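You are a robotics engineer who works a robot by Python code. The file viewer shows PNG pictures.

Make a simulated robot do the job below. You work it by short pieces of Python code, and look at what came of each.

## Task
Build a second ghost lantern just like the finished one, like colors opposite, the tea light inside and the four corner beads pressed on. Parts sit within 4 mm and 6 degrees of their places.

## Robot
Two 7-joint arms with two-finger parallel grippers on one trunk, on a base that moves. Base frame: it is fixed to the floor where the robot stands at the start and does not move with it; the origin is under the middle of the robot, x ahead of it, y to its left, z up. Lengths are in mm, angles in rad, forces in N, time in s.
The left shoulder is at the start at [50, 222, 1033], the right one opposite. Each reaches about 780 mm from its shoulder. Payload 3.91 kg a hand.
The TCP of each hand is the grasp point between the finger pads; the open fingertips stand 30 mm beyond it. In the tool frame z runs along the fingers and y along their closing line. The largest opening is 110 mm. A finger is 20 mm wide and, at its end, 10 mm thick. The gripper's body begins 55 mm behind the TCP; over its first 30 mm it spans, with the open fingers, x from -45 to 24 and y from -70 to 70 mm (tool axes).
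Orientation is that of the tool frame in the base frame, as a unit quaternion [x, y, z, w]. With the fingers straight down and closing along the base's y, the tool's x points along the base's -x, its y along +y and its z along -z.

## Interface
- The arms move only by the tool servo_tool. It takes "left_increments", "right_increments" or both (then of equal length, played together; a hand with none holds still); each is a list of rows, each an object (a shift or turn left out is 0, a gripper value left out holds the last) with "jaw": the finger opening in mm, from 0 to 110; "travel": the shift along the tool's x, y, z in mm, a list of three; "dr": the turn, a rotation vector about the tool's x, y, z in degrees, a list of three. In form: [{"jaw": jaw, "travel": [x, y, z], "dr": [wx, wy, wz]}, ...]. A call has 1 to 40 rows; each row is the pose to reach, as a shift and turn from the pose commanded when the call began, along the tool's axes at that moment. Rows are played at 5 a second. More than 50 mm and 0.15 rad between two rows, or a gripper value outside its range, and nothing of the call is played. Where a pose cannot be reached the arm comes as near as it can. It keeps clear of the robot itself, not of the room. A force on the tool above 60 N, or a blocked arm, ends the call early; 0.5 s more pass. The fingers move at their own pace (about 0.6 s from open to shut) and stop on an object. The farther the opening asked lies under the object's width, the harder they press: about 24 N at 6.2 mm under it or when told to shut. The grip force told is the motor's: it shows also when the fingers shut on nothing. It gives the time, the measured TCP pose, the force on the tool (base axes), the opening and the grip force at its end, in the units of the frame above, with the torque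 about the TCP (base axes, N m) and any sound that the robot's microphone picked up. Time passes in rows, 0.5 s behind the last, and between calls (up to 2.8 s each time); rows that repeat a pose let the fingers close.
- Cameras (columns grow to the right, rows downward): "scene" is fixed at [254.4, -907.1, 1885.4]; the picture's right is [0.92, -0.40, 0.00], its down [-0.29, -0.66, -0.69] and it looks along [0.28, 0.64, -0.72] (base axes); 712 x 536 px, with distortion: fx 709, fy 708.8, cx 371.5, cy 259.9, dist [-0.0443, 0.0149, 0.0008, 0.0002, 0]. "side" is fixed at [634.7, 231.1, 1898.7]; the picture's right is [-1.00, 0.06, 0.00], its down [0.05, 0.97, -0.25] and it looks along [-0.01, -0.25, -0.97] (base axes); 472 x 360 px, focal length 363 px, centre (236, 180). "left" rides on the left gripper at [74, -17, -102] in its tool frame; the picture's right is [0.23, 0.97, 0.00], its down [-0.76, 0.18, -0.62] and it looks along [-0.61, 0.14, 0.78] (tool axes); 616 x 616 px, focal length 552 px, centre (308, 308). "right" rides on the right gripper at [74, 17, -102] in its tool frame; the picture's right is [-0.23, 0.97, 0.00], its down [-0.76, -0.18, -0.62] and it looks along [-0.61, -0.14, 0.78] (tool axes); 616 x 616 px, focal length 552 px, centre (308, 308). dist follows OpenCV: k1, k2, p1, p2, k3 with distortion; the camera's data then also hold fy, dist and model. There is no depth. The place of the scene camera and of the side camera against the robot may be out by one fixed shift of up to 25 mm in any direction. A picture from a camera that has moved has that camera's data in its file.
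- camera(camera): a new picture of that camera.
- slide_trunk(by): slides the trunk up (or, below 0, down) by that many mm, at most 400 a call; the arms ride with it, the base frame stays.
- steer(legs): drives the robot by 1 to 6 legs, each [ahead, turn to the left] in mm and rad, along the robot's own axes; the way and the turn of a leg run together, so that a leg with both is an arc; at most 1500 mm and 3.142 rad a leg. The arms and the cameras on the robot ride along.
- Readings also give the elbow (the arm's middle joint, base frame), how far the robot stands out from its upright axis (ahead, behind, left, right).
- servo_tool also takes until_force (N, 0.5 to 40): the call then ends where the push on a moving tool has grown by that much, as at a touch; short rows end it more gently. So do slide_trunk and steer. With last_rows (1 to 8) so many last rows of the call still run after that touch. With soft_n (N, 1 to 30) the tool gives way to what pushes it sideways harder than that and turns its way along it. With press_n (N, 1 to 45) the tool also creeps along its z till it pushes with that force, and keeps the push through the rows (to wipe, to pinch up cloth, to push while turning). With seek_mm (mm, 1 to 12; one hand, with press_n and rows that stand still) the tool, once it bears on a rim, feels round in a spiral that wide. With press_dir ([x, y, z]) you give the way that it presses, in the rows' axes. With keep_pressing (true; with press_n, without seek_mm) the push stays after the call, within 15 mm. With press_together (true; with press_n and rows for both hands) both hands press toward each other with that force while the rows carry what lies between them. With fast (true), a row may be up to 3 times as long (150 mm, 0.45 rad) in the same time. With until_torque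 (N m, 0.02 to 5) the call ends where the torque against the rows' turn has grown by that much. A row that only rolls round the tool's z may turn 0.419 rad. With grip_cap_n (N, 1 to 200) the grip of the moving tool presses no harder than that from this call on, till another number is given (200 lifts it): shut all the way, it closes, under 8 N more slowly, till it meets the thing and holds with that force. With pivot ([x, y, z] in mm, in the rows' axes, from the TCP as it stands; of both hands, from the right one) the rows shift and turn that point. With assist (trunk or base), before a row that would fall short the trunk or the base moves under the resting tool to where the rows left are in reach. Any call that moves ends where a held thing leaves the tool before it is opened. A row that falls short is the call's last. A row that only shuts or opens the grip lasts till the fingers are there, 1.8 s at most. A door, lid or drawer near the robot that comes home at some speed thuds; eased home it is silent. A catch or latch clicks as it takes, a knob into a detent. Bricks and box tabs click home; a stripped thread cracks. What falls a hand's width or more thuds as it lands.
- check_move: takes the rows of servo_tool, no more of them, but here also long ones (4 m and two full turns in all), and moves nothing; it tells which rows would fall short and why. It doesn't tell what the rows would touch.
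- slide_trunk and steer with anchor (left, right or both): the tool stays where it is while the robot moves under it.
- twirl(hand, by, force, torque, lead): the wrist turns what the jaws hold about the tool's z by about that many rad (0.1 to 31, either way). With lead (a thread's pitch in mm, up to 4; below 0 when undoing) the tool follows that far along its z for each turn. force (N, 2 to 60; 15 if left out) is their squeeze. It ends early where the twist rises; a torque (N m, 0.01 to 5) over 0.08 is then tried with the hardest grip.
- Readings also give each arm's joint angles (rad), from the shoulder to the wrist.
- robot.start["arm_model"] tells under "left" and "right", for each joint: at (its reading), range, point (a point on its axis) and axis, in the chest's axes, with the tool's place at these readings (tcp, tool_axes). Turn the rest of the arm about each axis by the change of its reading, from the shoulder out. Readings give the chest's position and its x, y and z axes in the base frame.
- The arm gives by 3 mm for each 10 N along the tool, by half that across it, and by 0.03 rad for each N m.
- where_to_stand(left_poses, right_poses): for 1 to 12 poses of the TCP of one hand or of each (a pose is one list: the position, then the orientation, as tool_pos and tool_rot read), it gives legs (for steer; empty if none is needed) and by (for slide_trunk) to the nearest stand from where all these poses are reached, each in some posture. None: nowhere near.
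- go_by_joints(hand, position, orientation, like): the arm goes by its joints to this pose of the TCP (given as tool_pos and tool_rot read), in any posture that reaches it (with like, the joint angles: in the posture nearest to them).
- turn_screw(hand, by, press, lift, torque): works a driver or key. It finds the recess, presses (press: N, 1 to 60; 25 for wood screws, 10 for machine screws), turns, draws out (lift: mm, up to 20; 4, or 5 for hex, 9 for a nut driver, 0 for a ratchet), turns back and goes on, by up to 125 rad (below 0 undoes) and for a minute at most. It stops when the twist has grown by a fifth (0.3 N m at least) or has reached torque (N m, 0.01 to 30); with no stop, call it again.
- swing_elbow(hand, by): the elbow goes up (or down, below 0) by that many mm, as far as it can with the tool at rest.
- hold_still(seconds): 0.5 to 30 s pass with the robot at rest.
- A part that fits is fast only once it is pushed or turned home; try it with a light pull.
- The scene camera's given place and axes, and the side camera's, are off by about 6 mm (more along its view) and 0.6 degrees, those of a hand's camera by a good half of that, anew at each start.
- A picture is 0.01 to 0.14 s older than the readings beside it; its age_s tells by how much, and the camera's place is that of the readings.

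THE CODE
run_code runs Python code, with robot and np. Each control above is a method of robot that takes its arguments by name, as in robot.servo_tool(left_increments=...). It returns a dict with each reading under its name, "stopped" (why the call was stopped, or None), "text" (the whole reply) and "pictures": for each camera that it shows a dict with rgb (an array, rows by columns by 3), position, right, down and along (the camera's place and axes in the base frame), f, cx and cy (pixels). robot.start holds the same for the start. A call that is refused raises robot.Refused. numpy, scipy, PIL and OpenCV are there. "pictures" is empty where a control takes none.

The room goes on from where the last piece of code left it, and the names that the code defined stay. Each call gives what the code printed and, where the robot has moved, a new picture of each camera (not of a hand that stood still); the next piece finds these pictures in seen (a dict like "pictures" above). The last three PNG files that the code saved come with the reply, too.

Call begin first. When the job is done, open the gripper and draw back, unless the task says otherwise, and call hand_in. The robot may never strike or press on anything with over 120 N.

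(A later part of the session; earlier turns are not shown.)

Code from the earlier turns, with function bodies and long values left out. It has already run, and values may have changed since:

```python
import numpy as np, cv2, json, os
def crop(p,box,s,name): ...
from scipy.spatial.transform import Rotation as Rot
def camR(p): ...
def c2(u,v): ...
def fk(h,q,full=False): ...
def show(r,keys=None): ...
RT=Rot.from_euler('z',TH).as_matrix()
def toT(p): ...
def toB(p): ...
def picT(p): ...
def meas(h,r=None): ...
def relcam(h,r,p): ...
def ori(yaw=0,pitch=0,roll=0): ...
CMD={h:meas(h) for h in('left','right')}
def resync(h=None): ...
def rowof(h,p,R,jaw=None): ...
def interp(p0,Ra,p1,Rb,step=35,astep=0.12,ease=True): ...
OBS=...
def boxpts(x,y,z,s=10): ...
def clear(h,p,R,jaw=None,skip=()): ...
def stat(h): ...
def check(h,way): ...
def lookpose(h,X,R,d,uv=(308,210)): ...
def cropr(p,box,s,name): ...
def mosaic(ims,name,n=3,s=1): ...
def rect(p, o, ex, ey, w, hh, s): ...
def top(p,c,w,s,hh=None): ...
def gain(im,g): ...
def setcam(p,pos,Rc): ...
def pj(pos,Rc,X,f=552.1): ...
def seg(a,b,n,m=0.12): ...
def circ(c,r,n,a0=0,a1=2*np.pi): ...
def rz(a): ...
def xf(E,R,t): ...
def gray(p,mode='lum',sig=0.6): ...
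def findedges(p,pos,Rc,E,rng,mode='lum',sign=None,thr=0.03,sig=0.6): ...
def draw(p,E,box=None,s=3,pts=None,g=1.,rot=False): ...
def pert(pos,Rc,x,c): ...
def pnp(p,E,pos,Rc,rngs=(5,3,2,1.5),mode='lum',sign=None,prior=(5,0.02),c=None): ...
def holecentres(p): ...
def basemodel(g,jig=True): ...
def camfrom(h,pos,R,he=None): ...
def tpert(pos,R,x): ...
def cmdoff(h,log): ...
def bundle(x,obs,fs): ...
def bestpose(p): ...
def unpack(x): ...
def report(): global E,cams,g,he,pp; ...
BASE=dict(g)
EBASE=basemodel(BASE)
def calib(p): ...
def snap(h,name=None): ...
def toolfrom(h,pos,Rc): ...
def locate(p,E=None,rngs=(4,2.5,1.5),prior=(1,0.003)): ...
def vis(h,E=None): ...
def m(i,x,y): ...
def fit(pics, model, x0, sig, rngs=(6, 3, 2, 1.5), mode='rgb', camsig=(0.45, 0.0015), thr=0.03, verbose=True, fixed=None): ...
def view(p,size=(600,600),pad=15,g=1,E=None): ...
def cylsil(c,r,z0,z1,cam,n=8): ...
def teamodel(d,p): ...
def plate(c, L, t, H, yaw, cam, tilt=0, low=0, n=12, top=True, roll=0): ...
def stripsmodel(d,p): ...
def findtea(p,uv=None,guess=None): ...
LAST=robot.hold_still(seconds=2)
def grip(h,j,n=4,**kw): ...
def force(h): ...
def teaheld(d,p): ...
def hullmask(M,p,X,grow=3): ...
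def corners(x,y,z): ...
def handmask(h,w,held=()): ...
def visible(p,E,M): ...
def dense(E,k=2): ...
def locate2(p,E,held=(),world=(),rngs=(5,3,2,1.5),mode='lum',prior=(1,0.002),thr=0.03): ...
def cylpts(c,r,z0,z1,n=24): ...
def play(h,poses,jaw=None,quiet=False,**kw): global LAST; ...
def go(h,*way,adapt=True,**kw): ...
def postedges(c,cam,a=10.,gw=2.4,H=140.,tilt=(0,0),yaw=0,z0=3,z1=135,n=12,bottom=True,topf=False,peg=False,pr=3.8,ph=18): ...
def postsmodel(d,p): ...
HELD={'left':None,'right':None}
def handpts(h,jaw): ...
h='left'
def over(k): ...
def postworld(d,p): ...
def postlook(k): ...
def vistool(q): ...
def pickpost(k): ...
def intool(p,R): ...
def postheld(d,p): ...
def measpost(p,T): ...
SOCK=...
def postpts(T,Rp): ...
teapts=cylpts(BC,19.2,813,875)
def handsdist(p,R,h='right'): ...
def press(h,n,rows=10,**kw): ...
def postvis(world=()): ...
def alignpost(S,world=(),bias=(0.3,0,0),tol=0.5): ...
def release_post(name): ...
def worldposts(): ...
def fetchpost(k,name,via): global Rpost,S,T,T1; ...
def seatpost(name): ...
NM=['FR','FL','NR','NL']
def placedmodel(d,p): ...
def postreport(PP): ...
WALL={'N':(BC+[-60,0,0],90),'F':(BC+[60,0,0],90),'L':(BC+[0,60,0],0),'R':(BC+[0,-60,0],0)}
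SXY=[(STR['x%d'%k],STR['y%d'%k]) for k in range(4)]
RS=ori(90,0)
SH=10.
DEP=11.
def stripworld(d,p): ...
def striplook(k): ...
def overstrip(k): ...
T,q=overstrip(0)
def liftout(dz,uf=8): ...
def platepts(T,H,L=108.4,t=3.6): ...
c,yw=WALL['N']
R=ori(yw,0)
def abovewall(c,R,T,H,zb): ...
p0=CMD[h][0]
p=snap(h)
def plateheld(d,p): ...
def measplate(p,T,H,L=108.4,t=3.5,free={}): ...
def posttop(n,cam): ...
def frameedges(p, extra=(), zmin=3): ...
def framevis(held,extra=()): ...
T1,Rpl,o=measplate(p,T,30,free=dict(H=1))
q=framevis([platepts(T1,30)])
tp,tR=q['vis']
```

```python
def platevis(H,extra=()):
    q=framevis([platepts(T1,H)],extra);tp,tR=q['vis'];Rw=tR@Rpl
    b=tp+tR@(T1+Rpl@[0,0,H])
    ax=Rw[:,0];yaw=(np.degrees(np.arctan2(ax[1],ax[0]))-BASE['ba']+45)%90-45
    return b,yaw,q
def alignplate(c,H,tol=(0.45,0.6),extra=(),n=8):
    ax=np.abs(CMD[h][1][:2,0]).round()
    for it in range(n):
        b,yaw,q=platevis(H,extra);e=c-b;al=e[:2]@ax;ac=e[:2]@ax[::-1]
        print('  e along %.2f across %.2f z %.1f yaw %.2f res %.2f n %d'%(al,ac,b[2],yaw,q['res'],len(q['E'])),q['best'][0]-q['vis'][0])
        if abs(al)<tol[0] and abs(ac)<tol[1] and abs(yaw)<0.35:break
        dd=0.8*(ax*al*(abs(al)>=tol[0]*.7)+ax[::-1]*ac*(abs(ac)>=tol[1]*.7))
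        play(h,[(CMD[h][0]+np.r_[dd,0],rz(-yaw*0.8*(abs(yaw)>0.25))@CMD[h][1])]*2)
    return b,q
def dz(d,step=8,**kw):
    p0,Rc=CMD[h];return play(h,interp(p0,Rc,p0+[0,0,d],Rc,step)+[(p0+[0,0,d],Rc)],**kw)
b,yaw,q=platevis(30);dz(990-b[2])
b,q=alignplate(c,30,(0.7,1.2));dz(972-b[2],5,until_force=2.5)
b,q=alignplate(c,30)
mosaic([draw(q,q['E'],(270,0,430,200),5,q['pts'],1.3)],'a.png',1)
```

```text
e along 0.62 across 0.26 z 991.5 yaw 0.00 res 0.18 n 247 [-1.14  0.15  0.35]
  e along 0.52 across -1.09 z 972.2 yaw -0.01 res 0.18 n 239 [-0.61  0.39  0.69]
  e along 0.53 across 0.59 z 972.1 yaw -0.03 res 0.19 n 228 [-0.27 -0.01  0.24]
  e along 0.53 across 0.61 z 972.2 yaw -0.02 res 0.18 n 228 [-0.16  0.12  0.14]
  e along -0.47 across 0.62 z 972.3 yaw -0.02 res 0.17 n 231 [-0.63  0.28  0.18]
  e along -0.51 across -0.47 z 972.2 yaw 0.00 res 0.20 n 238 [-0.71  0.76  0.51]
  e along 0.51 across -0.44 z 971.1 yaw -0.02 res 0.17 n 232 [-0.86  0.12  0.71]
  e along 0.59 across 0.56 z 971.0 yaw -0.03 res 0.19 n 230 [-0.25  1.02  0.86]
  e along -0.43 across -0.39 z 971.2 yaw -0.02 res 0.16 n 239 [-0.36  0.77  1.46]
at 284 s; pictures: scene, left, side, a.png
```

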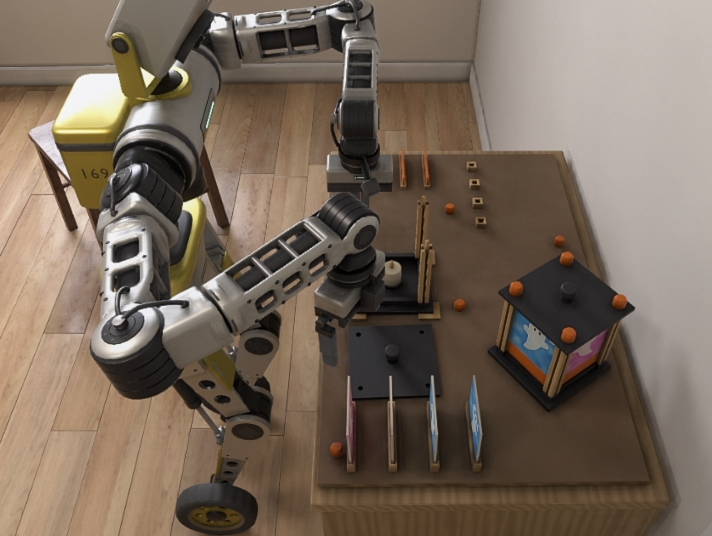

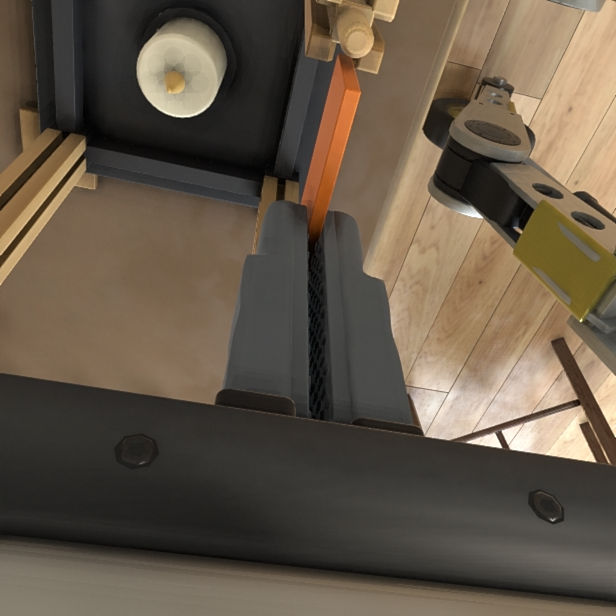

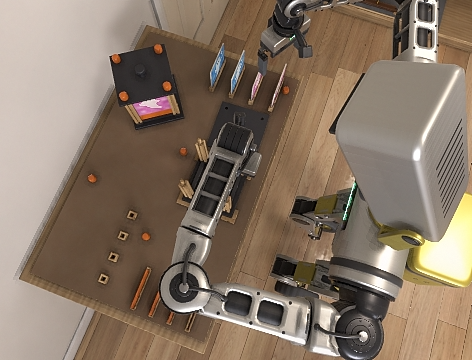

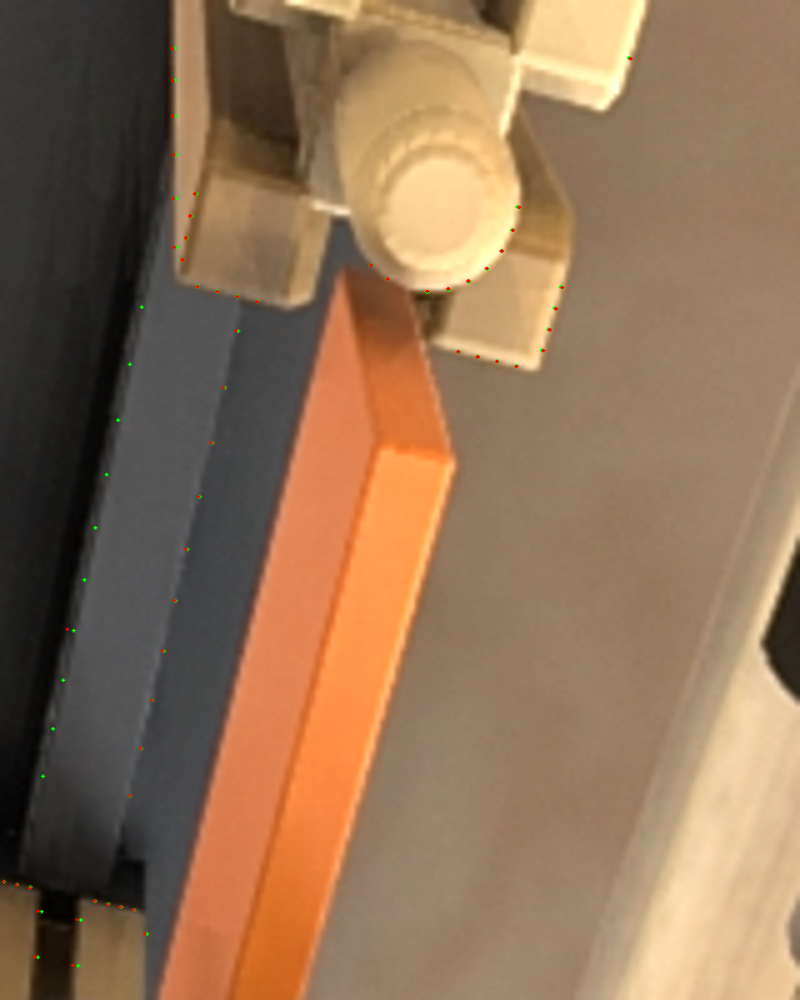

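```python
def state(H,extra=()):
    b,yaw,q=platevis(H,extra);print('t',LAST['time'],'b-c',b-c,'rd z %.1f'%((meas(h)[0]+meas(h)[1]@(T1+[0,0,H]))[2]-c[2]),'F',force(h),np.array(LAST[h+'_contact_force'])@RT,'M',np.array(LAST[h+'_ft_torque'])@RT,'res %.2f'%q['res']);return b,q
press(h,3,5);b,q=state(30)
T2,R2,o=measplate(q,T1,30)
mosaic([draw(q,q['E'],(270,0,430,200),5,q['pts'],1.3)],'a.png',1)
```

```text
t 284.9 b-c [  0.61   0.7  137.85] rd z 137.2 F [0.09 0.15 0.08] [-0.09  0.72 -0.8 ] M [ 0.01 -0.03  0.01] res 0.18
x=-10.13(0.11) y=0.05(0.11) z=19.84(0.39) rx=0.09(0.12) ry=0.41(0.17) rz=0.16(0.13) t=3.67(0.06) | 0.18/0.94
at 285 s; pictures: scene, left, side, a.png
```

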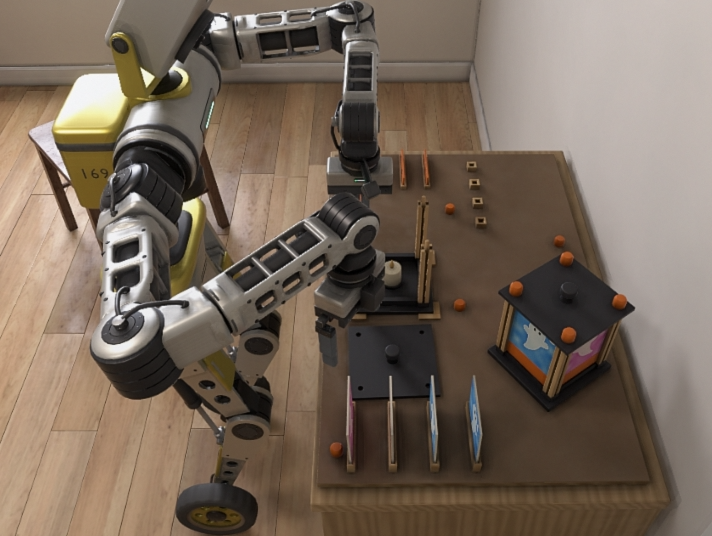

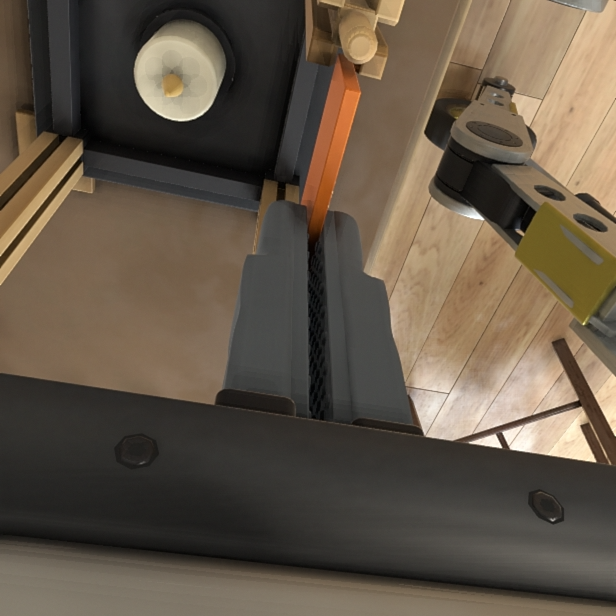

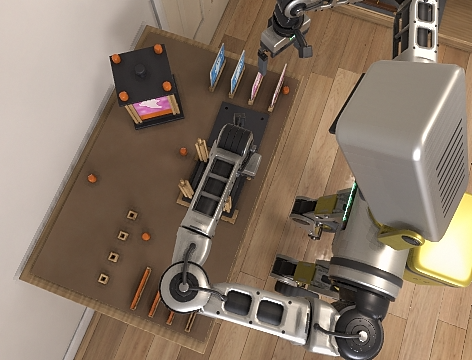

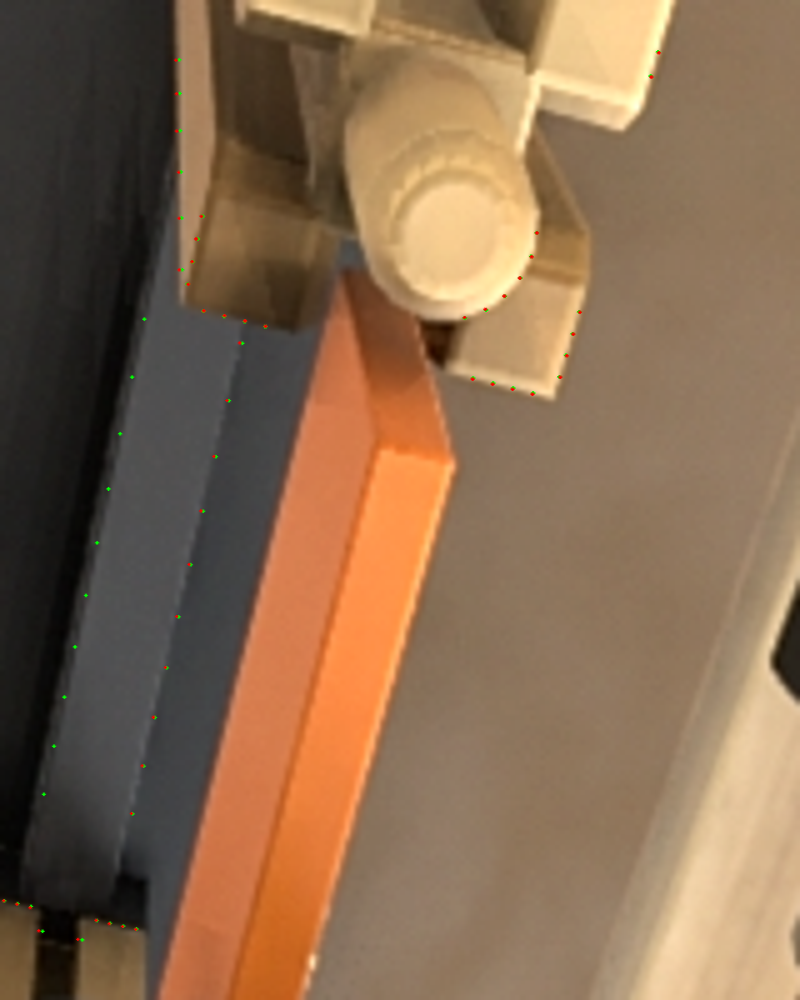

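```python
press(h,3,10);b,q=state(30)
if b[2]-c[2]<130:
    press(h,3,25);b,q=state(30)
T2,R2,o=measplate(q,T1,30)
mosaic([draw(q,q['E'],(0,0,616,440),2,q['pts'],1.3)],'a.png',1)
```

```text
t 287.1 b-c [  0.63   0.66 126.38] rd z 126.7 F [ 0.12 -0.01 -0.02] [-0.04  0.09  0.  ] M [-0.01 -0.04  0.01] res 0.17
t 292.5 b-c [ 0.33 -0.24 99.11] rd z 95.8 F [-0.08 -0.04 -0.05] [ 0.   -0.76 -0.5 ] M [-0.03  0.03 -0.01] res 0.23
x=-12.15(0.11) y=0.32(0.11) z=19.75(0.39) rx=0.13(0.13) ry=-0.45(0.17) rz=-0.16(0.14) t=3.77(0.06) | 0.10/0.66
at 293 s; pictures: scene, left, side, a.png
```

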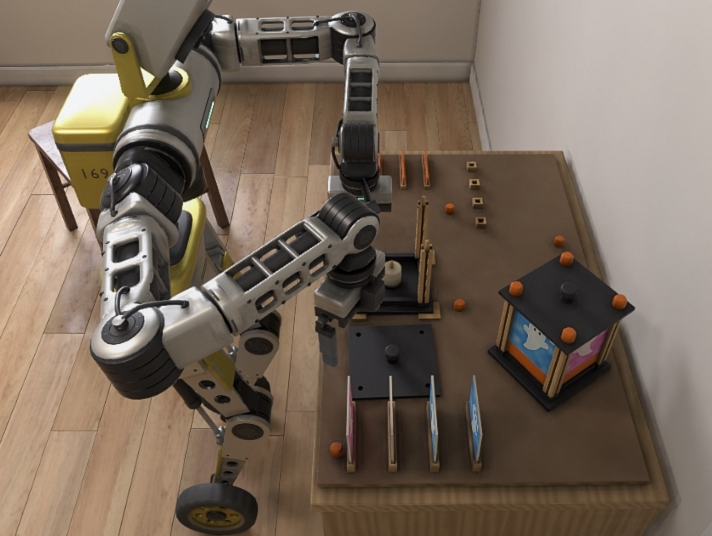

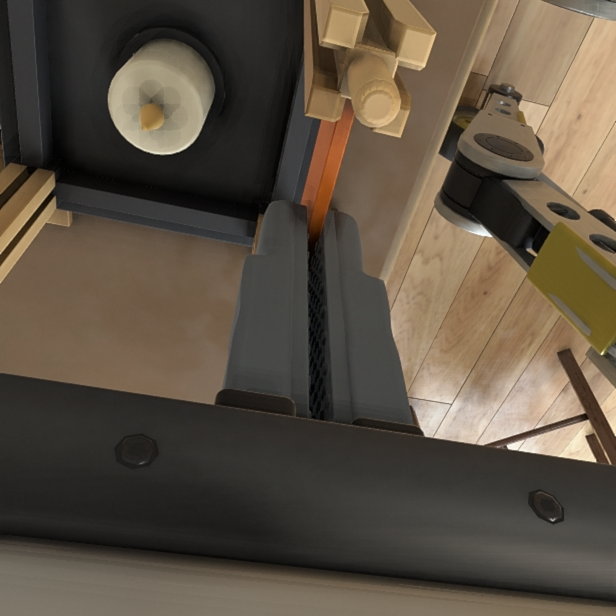

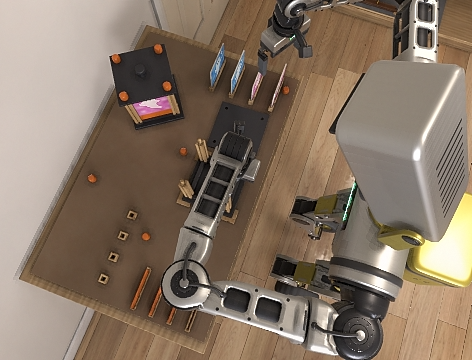

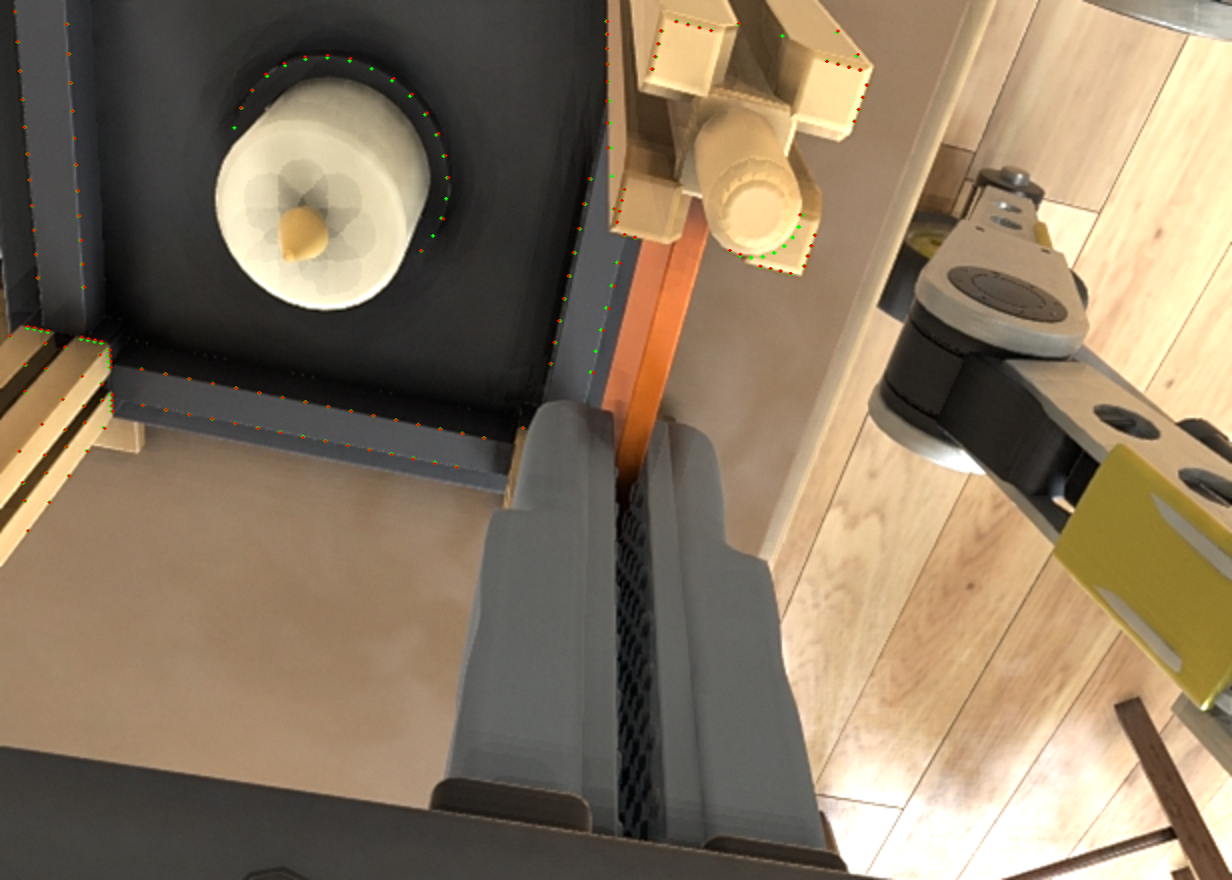

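```python
def rdstate(H):
    p,R=meas(h);b=p+R@(T1+[0,0,H]);print('t',LAST['time'],'b-c',b-c,'F',force(h),'now',np.array(LAST[h+'_contact_force'])@RT,'M',np.array(LAST[h+'_ft_torque'])@RT);return b
press(h,3,36);b=rdstate(30)
press(h,3,int((b[2]-c[2]-18)/1.15));b=rdstate(30)
w=lookpose('right',SOCK['NR']+[0,10,120],ori(20,20,10),340,(470,170));print(w[0],clear('right',*w),handsdist(*w),check('right',[w]))
w=lookpose('right',SOCK['NR']+[0,10,120],ori(25,35,10),330,(470,170));print(w[0],clear('right',*w),handsdist(*w),check('right',[w]))
```

```text
t 300.1 b-c [ 0.55  0.74 53.53] F [ 0.05  0.06 -0.19] now [-0.71  0.89 -1.5 ] M [ 0.04 -0.02 -0.01]
t 306.4 b-c [-0.49 -0.32 19.42] F [ 0.04  0.05 -0.2 ] now [-0.24 -0.21  0.  ] M [ 0.01 -0.01  0.  ]
[-182.82 -163.95 1100.19] (148.0, 'pegNR') 89.30766068672527 right hand would fall short: row 1 (row 1: joint 4 at its end (1 is at the shoulder); short by 86.0 mm and 0.349 rad; the last pose is in reach with the trunk moved by -150.0 mm; with assist the robot looks for a place from which the rows are in reach)
[-196.14 -184.04 1051.04] (138.2, 'panels') 104.9494280365444 right hand would fall short: row 1 (row 1: joint 4 at its end (1 is at the shoulder); short by 112.0 mm and 0.576 rad; the last pose is in reach with the trunk moved by -200.0 mm; with assist the robot looks for a place from which the rows are in reach)
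at 306 s; pictures: scene, left, side
```

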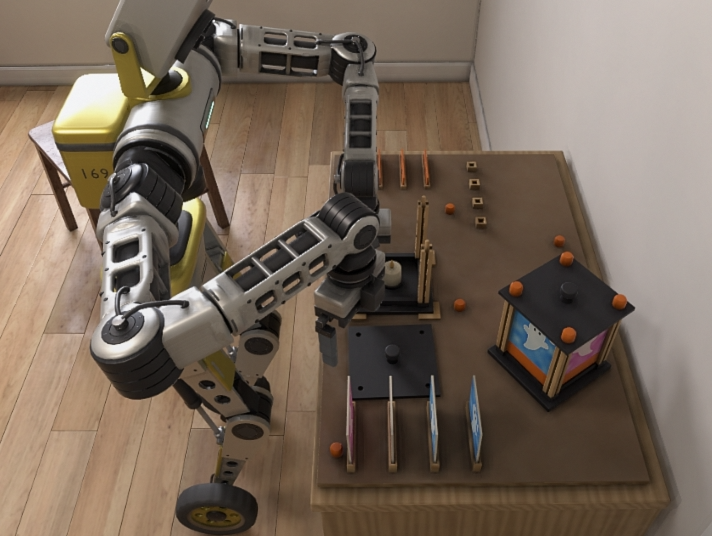

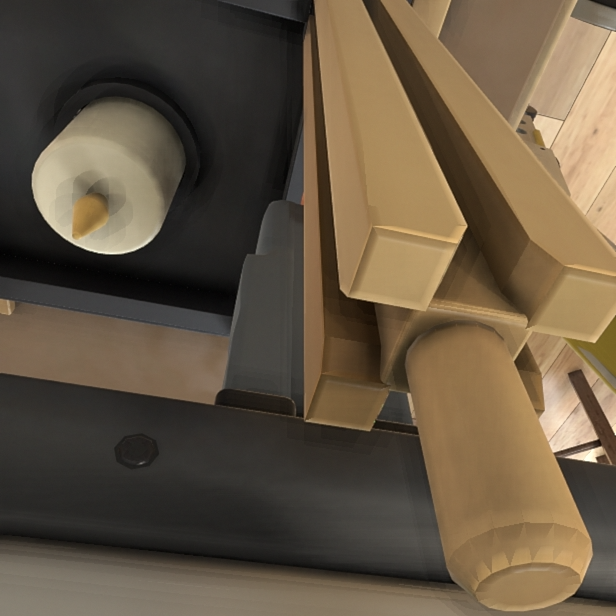

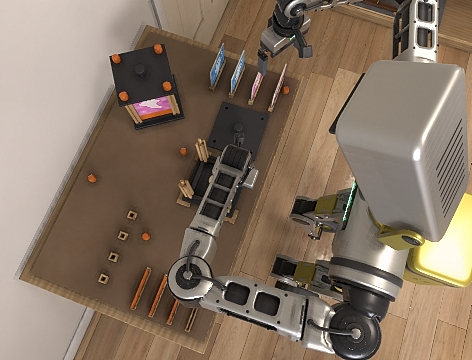

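```python
press(h,3,10);b=rdstate(30)
press(h,3,12);b=rdstate(30)
```

```text
t 308.8 b-c [0.76 0.55 7.12] F [ 0.11  0.12 -0.2 ] now [-0.14 -0.17  0.2 ] M [ 0.05 -0.03  0.01]
t 311.3 b-c [ 0.53  1.05 -1.17] F [0.2  0.21 1.21] now [0.14 0.17 1.6 ] M [ 0.04 -0.    0.01]
at 311 s; pictures: scene, left, side
```

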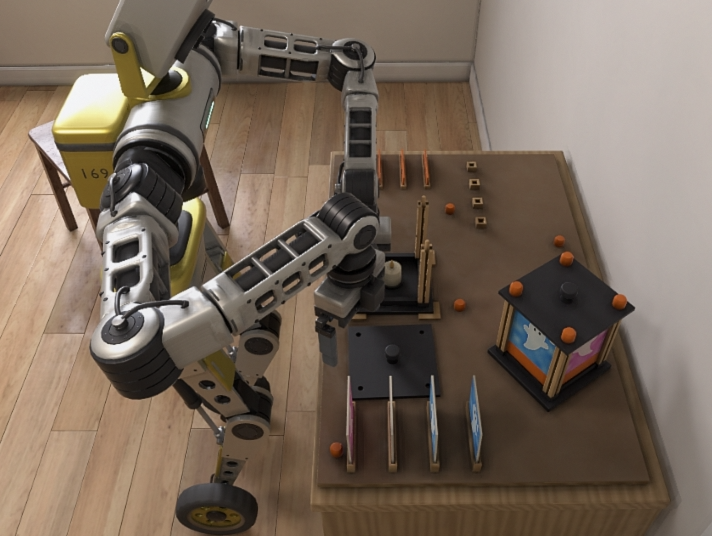

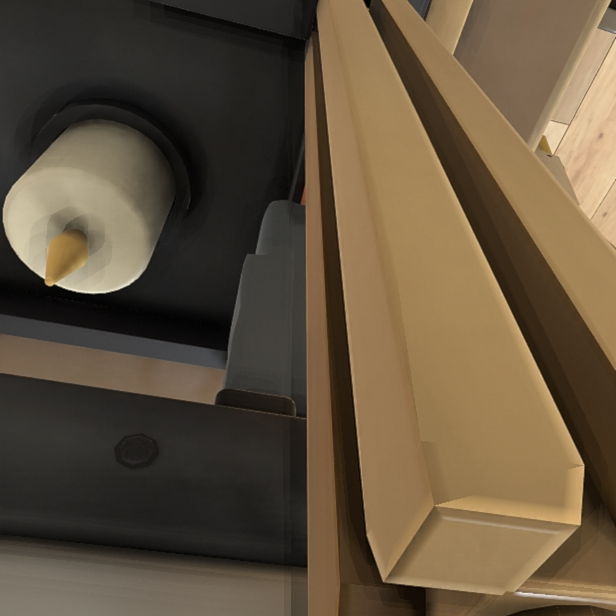

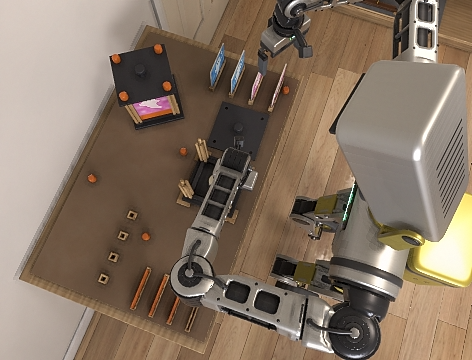

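```python
def leave(ztop=1045,j=18):
    grip(h,j,3);HELD[h]=None
    p0,Rc=CMD[h];R=ori(round(np.degrees(np.arctan2(-Rc[1,0],-Rc[0,0]))/90)*90,0)
    r=play(h,interp(p0,Rc,p0+[0,0,20],Rc,7),until_force=4)
    if r['stopped']:raise RuntimeError('stopped on leaving')
    go(h,(np.r_[p0[:2],ztop],R),margin=None,step=20)
leave()
EXTRA=[]
def wallpts(n,z0,z1):
    c,yw=WALL[n];return corners((-54.2,54.2),(-1.9,1.9),(z0,z1))@rz(yw).T+c
EXTRA.append(wallpts('N',0,30))
go(h,((-100,10,1060),ori(40,0)),jaw=60);p=snap(h);cropr(p,(0,0,616,400),2,'a.png')
```

```text
grip 17.6 0.0 F [-0.14  0.09  0.78]
at 318 s; pictures: scene, left, side, a.png
```

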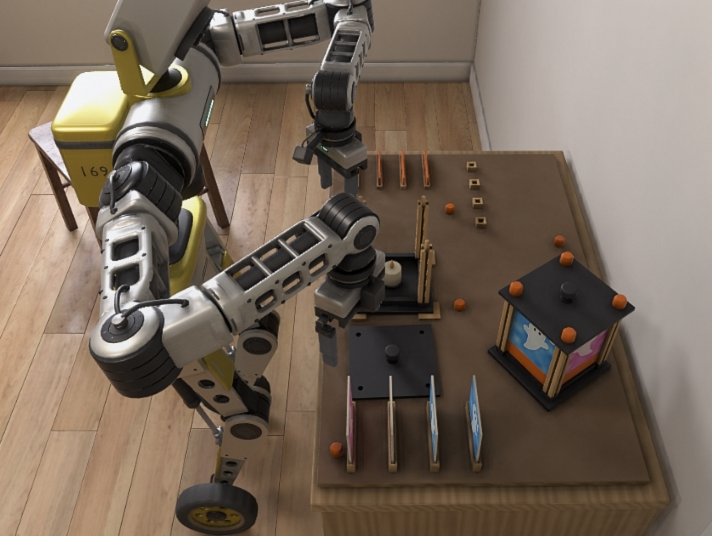

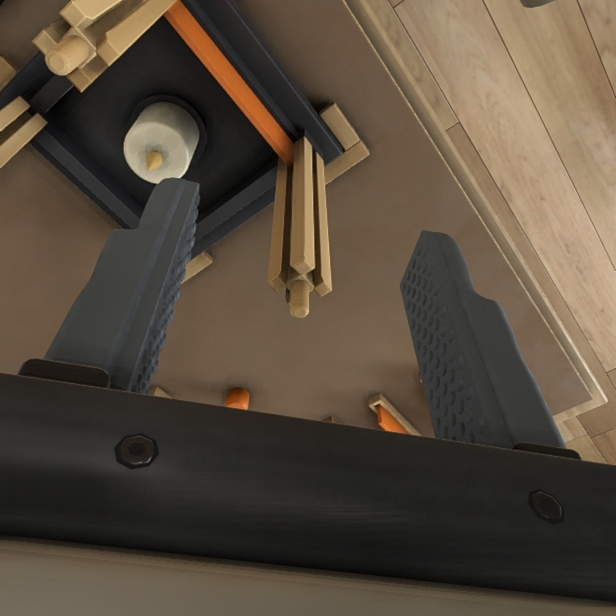

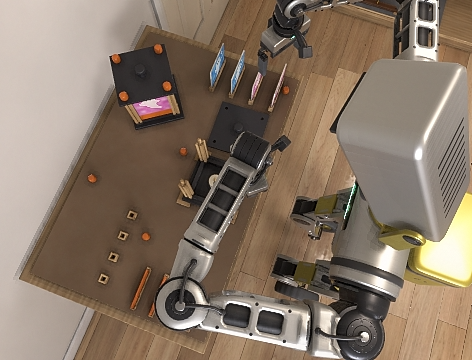

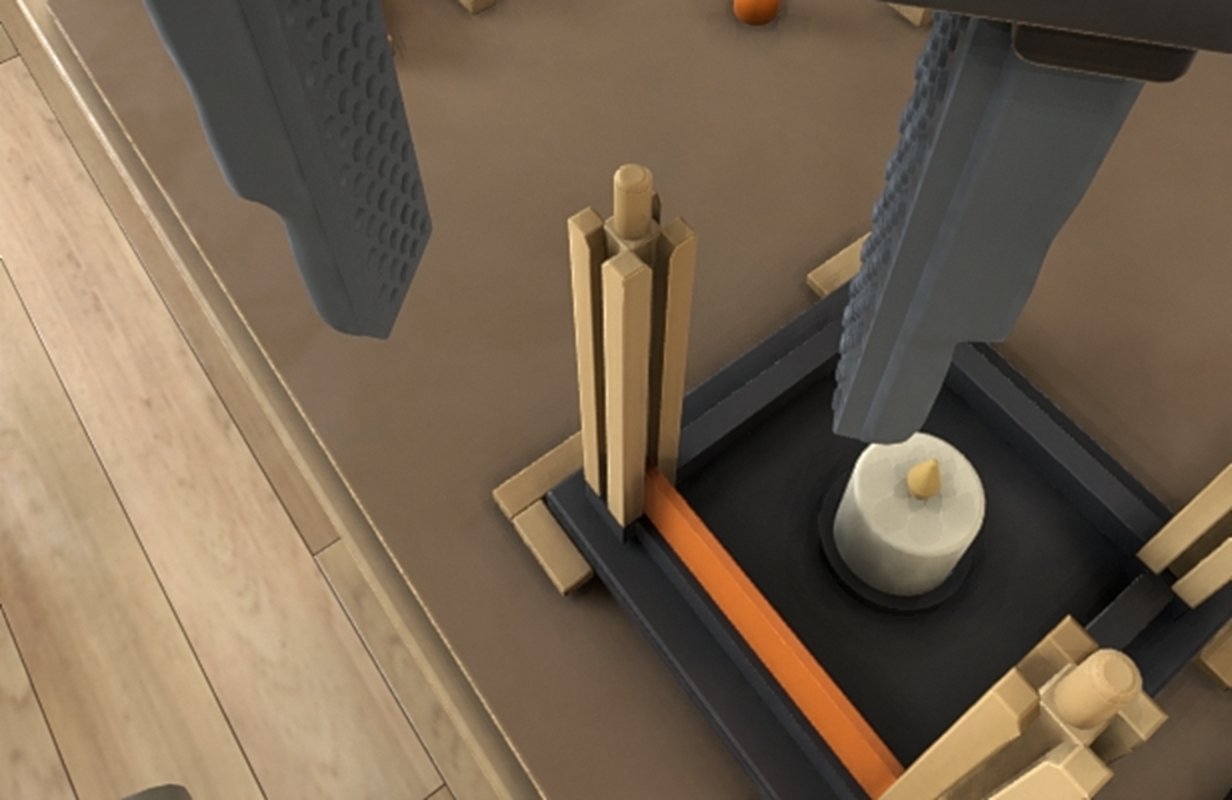

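```python
def fetchstrip(k,wn):
    global T,T1,Rpl,c
    T,q=overstrip(k);print(T)
    grip(h,0)
    if not 1.5<LAST[h+'_width']<4.5:raise RuntimeError('bad grip')
    OBS.pop('strip%d'%k);liftout(25)
    HELD[h]=boxpts((-54.2,54.2),(-1.8,1.8),(0,30),6)+T
    c,yw=WALL[wn];R=ori(yw,0);p0=CMD[h][0]
    go(h,((p0[0],p0[1]-20,1060),RS),(abovewall(c,R,T,30,1005),R),hold=1,margin=6)
    p=snap(h);T1,Rpl,o=measplate(p,T,30)
    if np.linalg.norm(T1-T)>1.5:raise RuntimeError('moved in hand')
    return o
def lineup(H):
    b,yaw,q=platevis(H,EXTRA);print(b-c,yaw);dz(990-b[2])
    b,q=alignplate(c,H,(0.8,1.2),EXTRA);dz(972-b[2],5,until_force=2.5)
    b,q=alignplate(c,H,(0.55,0.7),EXTRA);return q
def slide(H,zend=0,f=3):
    press(h,f,10);b=rdstate(H)
    if b[2]-c[2]>136:raise RuntimeError('did not enter')
    for it in range(8):
        z=b[2]-c[2];n=int(np.clip((z-zend)/(0.385*f)+6,8,40));press(h,f,n);b=rdstate(H)
        if b[2]-c[2]<zend+1.8 and (force(h)[2]>0.4):return b
        if z-(b[2]-c[2])<0.4*n*0.385*f and b[2]-c[2]>zend+1.8:raise RuntimeError('stuck')
o=fetchstrip(1,'F');q=lineup(30)
mosaic([view(o,(600,800),20),draw(q,q['E'],(200,0,600,400),2,q['pts'],1.3)[:, :600],draw(q,q['E'],(290,0,410,160),5,q['pts'],1.3)],'a.png',3)
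slide(30);leave();EXTRA.append(wallpts('F',0,30))
```

```text
x=-20.65(0.45) y=354.77(0.46) z=831.38(0.27) a=-0.15(0.10) | 0.53/0.90
[1.26 1.16]
x=-21.18(0.45) y=354.22(0.47) z=831.39(0.30) a=0.09(0.10) | 0.07/0.61
e [ 0.76  1.24 -0.58]
x=-21.13(0.45) y=354.82(0.47) z=831.39(0.30) a=0.12(0.10) | 0.07/0.61
e [-0.34  0.34  0.16]
[-10.37   0.32  18.84]
grip 2.5 24.0 F [ 0.17 -0.22 -0.04]
x=-10.27(0.10) y=0.09(0.11) z=18.80(0.39) rx=0.13(0.10) ry=0.41(0.13) rz=0.01(0.12) t=3.72(0.05) | 0.10/0.97
[ -1.43  -0.42 175.8 ] 0.10527518120936463
  e along 0.75 across 0.56 z 990.3 yaw 0.10 res 0.34 n 356 [-0.48 -0.19  0.27]
  e along 0.99 across 0.10 z 972.8 yaw 0.13 res 0.34 n 345 [-0.25  0.7   0.87]
  e along -1.26 across -0.06 z 972.9 yaw 0.15 res 0.36 n 345 [-0.47 -0.83  0.66]
  e along 0.99 across 0.13 z 972.7 yaw 0.09 res 0.33 n 344 [-0.05  0.6   0.63]
  e along -0.09 across -0.84 z 972.3 yaw 0.09 res 0.36 n 345 [-0.52  0.39  0.28]
  e along -0.07 across 0.09 z 972.5 yaw 0.14 res 0.38 n 343 [-0.23  0.06  0.52]
t 336.7 b-c [ -0.9    0.48 132.85] F [ 0.07 -0.09 -0.17] now [-0.89  0.05 -0.3 ] M [0. 0. 0.]
t 345.0 b-c [-0.26 -0.99 81.85] F [-0.  -0.1 -0.1] now [ 0.53 -0.21 -0.1 ] M [ 0.01  0.   -0.03]
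t 353.2 b-c [ 0.35 -0.18 32.25] F [-0.01 -0.1  -0.13] now [-0.05 -0.13 -0.4 ] M [-0.02  0.   -0.02]
t 360.0 b-c [ 0.3   0.45 -0.95] F [0.03 0.06 0.51] now [-0.27  0.87  2.8 ] M [ 0.   -0.01  0.  ]
grip 17.4 0.0 F [-0.03  0.05  0.93]
at 365 s; pictures: scene, left, side, a.png
```

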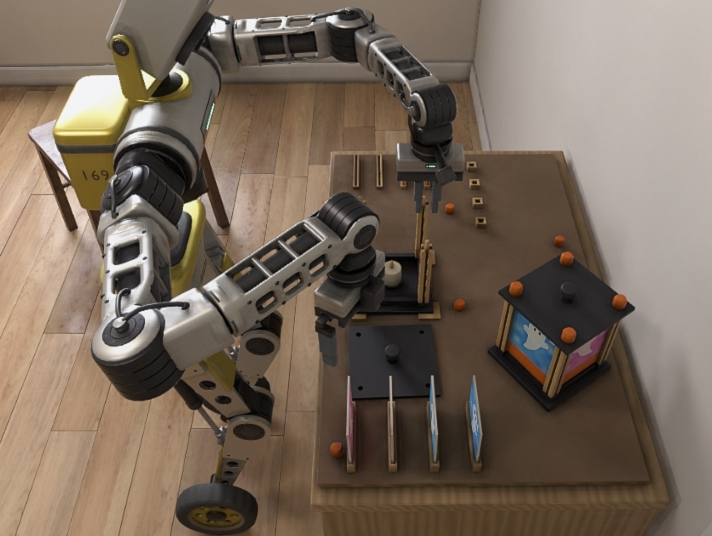

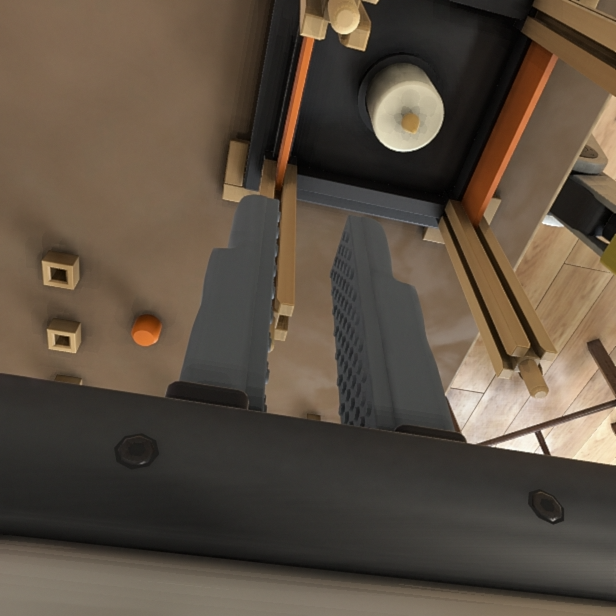

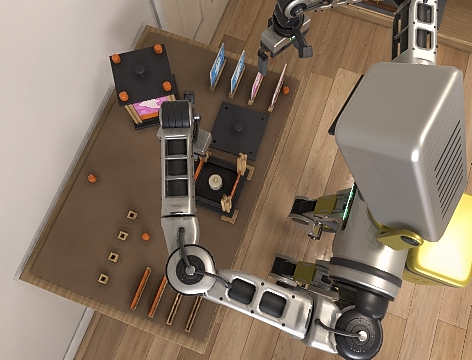

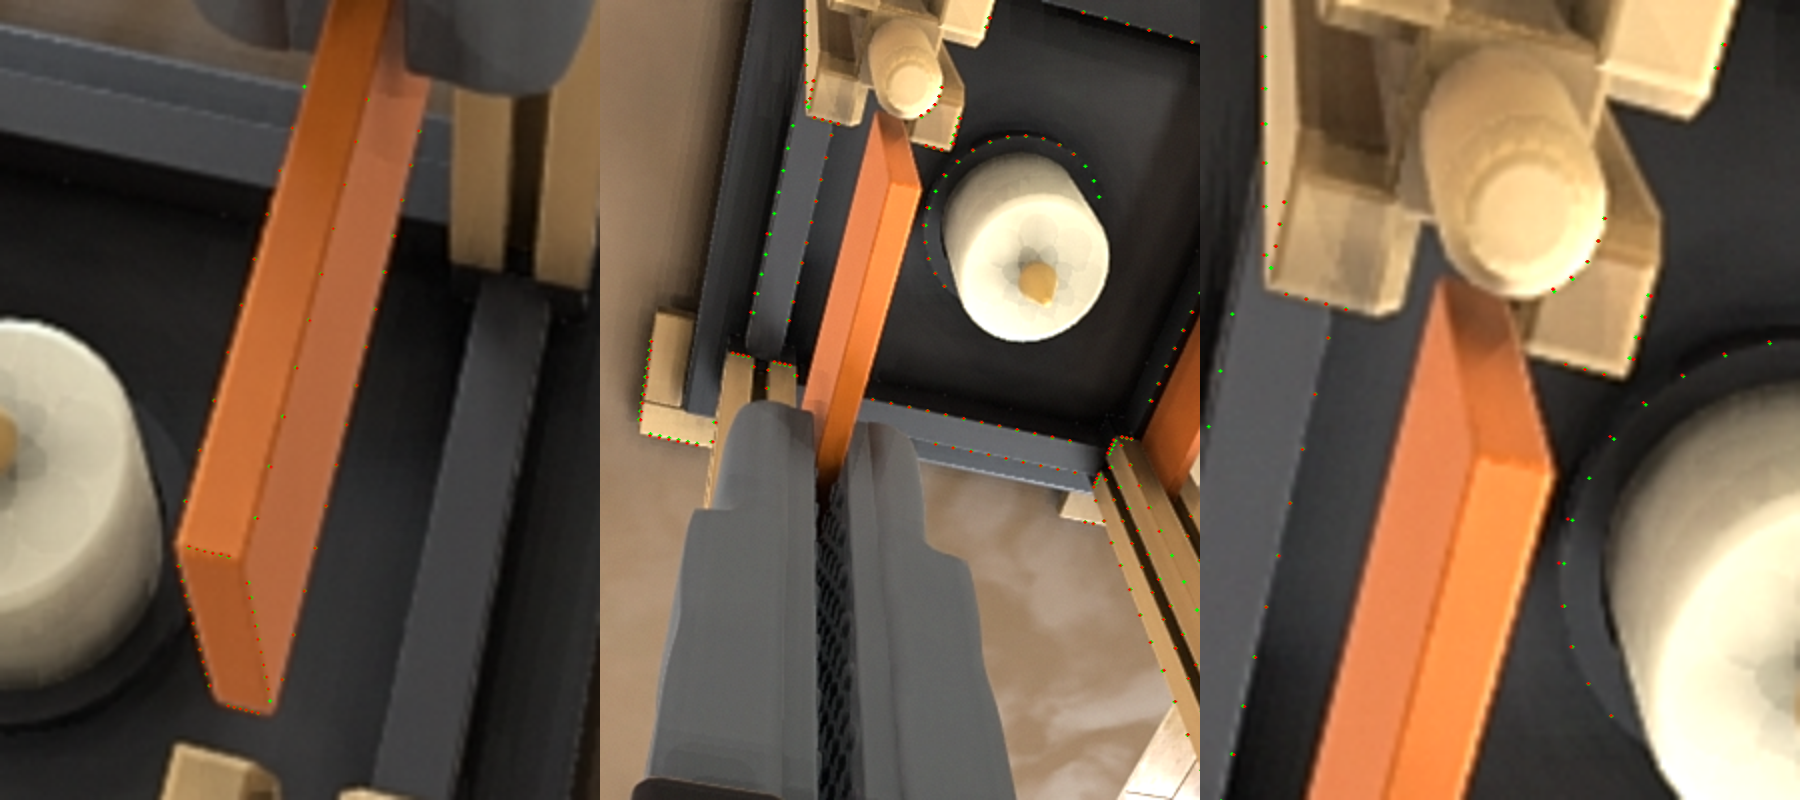

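```python
go(h,((40,120,1060),RS))
o=fetchstrip(2,'R');q=lineup(30)
mosaic([view(o,(600,800),20),draw(q,q['E'],(200,0,600,400),2,q['pts'],1.3)[:, :600],draw(q,q['E'],(290,0,410,160),5,q['pts'],1.3)],'a.png',3)
slide(30);leave();EXTRA.append(wallpts('R',0,30))
```

```text
x=33.57(0.46) y=354.34(0.47) z=831.36(0.30) a=-0.12(0.12) | 0.24/0.67
[1.66 2.71]
x=33.98(0.45) y=353.74(0.47) z=831.49(0.30) a=0.03(0.10) | 0.18/0.86
e [1.13 0.49 0.25]
x=34.24(0.45) y=355.22(0.47) z=831.43(0.30) a=0.03(0.10) | 0.11/0.71
e [-0.05 -0.56 -0.71]
[-9.5  -0.05 19.65]
grip 2.6 23.4 F [0.17 0.13 0.12]
x=-9.27(0.10) y=-0.16(0.13) z=19.65(0.39) rx=0.48(0.12) ry=0.49(0.13) rz=0.37(0.14) t=3.40(0.05) | 0.20/0.97
[ -0.55   0.15 175.13] -0.22664390793880784
  e along 0.62 across -0.91 z 990.2 yaw -0.17 res 0.31 n 340 [0.22 0.27 0.53]
  e along 0.14 across 0.18 z 973.2 yaw -0.16 res 0.28 n 333 [-1.14 -0.5   0.26]
t 383.3 b-c [ -0.55  -0.64 133.16] F [ 0.11 -0.1   0.  ] now [-0.03  0.32  0.5 ] M [-0.02 -0.03 -0.03]
t 391.6 b-c [ 0.98  0.35 83.76] F [-0.01 -0.01  0.05] now [ 0.42  0.29 -0.1 ] M [ 0.04 -0.02  0.01]
t 399.9 b-c [ 0.71 -0.53 35.96] F [-0.02 -0.04 -0.12] now [ 0.43 -0.25  0.1 ] M [0.01 0.   0.  ]
t 407.5 b-c [0.83 1.2  0.02] F [0.11 0.   0.59] now [0.92 0.4  2.5 ] M [ 0.03  0.07 -0.03]
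grip 17.5 0.0 F [ 0.18 -0.22  0.59]
at 412 s; pictures: scene, left, side, a.png
```

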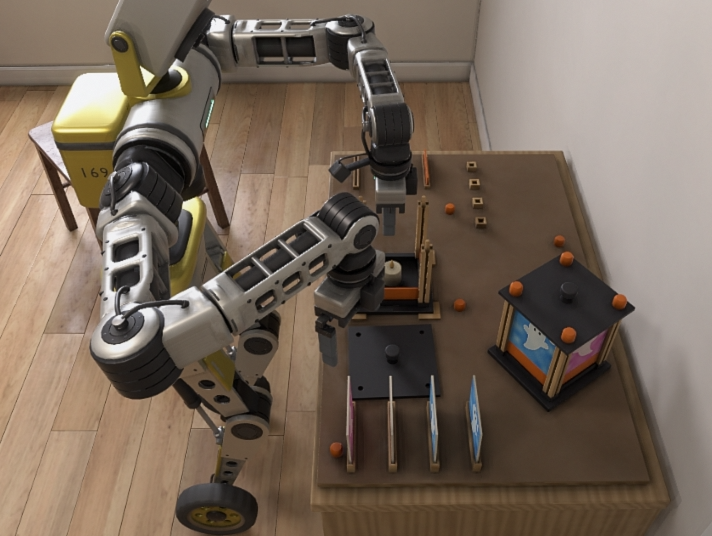

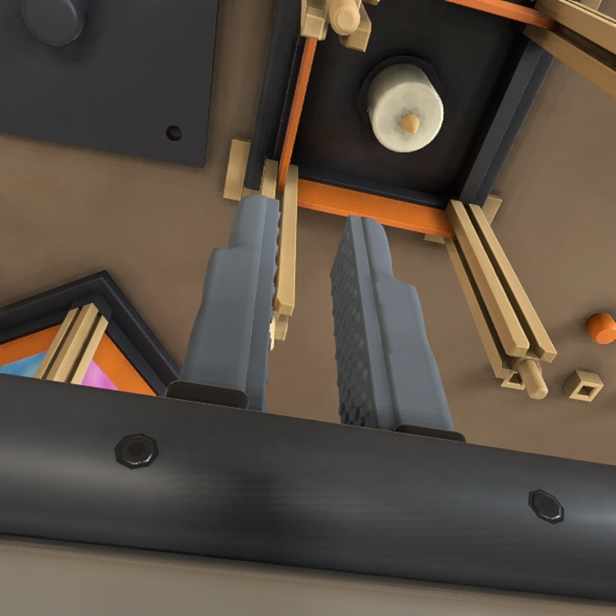

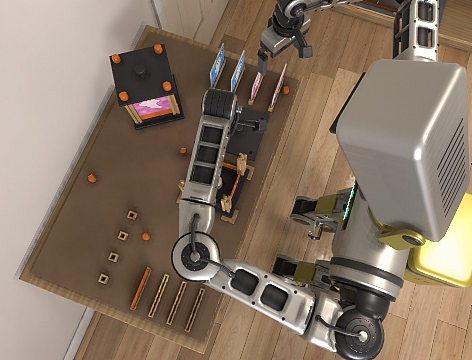

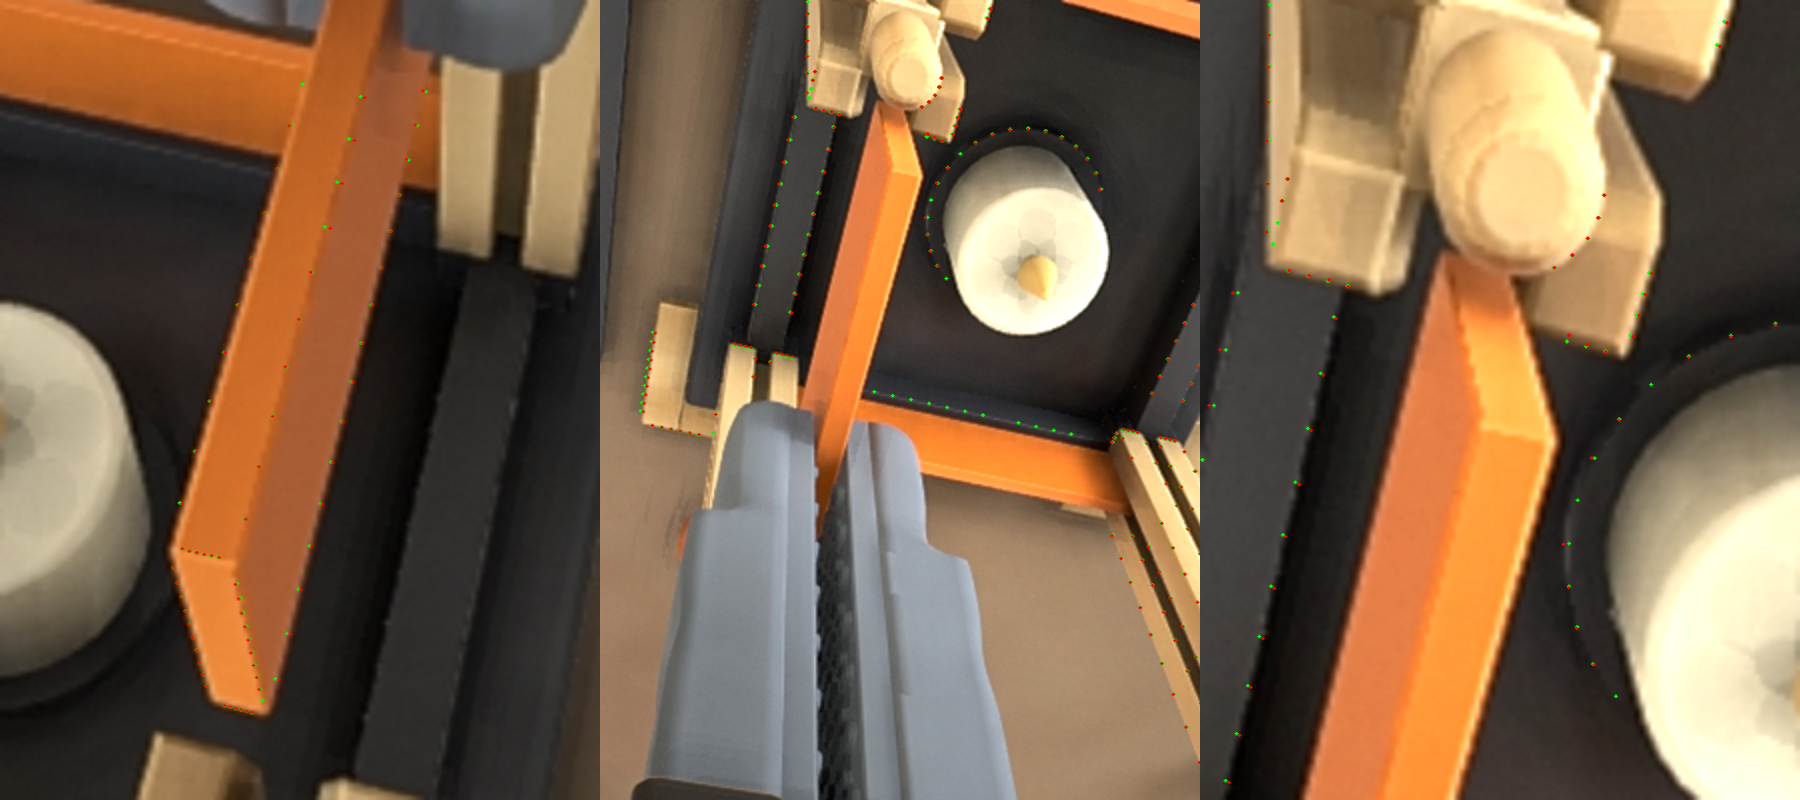

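```python
go(h,((40,120,1060),RS))
o=fetchstrip(3,'L');q=lineup(30)
mosaic([view(o,(600,800),20),draw(q,q['E'],(200,0,600,400),2,q['pts'],1.3)[:, :600],draw(q,q['E'],(290,0,410,160),5,q['pts'],1.3)],'a.png',3)
slide(30);leave();EXTRA.append(wallpts('L',0,30))
```

```text
x=88.56(0.45) y=354.79(0.45) z=831.32(0.27) a=-0.17(0.10) | 0.52/0.89
[0.45 1.13]
x=88.50(0.45) y=353.77(0.47) z=831.42(0.30) a=0.06(0.10) | 0.16/0.77
e [ 0.22 -0.7   0.09]
[-9.31 -0.28 18.88]
grip 2.6 24.0 F [ 0.31  0.26 -0.08]
x=-9.00(0.10) y=-0.11(0.12) z=18.88(0.39) rx=0.06(0.10) ry=0.42(0.12) rz=0.03(0.14) t=3.62(0.06) | 0.07/0.93
[ -1.74  -2.58 177.78] 0.06422619515595329
  e along 2.14 across 1.75 z 989.2 yaw -0.22 res 0.26 n 192 [-0.38  0.67  0.28]
  e along 0.08 across -0.49 z 989.7 yaw -0.20 res 0.21 n 190 [-0.03  0.48 -0.28]
  e along -0.16 across -0.30 z 972.2 yaw -0.23 res 0.20 n 173 [0.37 0.67 0.38]
t 432.2 b-c [  1.04   1.22 130.78] F [-0.06 -0.07  0.17] now [ 0.05 -0.63  1.1 ] M [-0.01  0.02  0.02]
t 440.5 b-c [-0.66  1.36 82.38] F [ 0.01 -0.05 -0.16] now [-0.98 -0.75 -0.4 ] M [-0.05  0.01 -0.03]
t 448.8 b-c [ 1.51  0.12 32.38] F [-0.04  0.01  0.08] now [0.18 0.08 0.1 ] M [ 0.01 -0.02  0.01]
t 455.7 b-c [ 0.74  1.08 -1.2 ] F [-0.12 -0.01  0.49] now [0.34 0.47 2.4 ] M [0.04 0.04 0.02]
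grip 17.7 0.0 F [0.07 0.17 0.81]
at 460 s; pictures: scene, left, side, a.png
```

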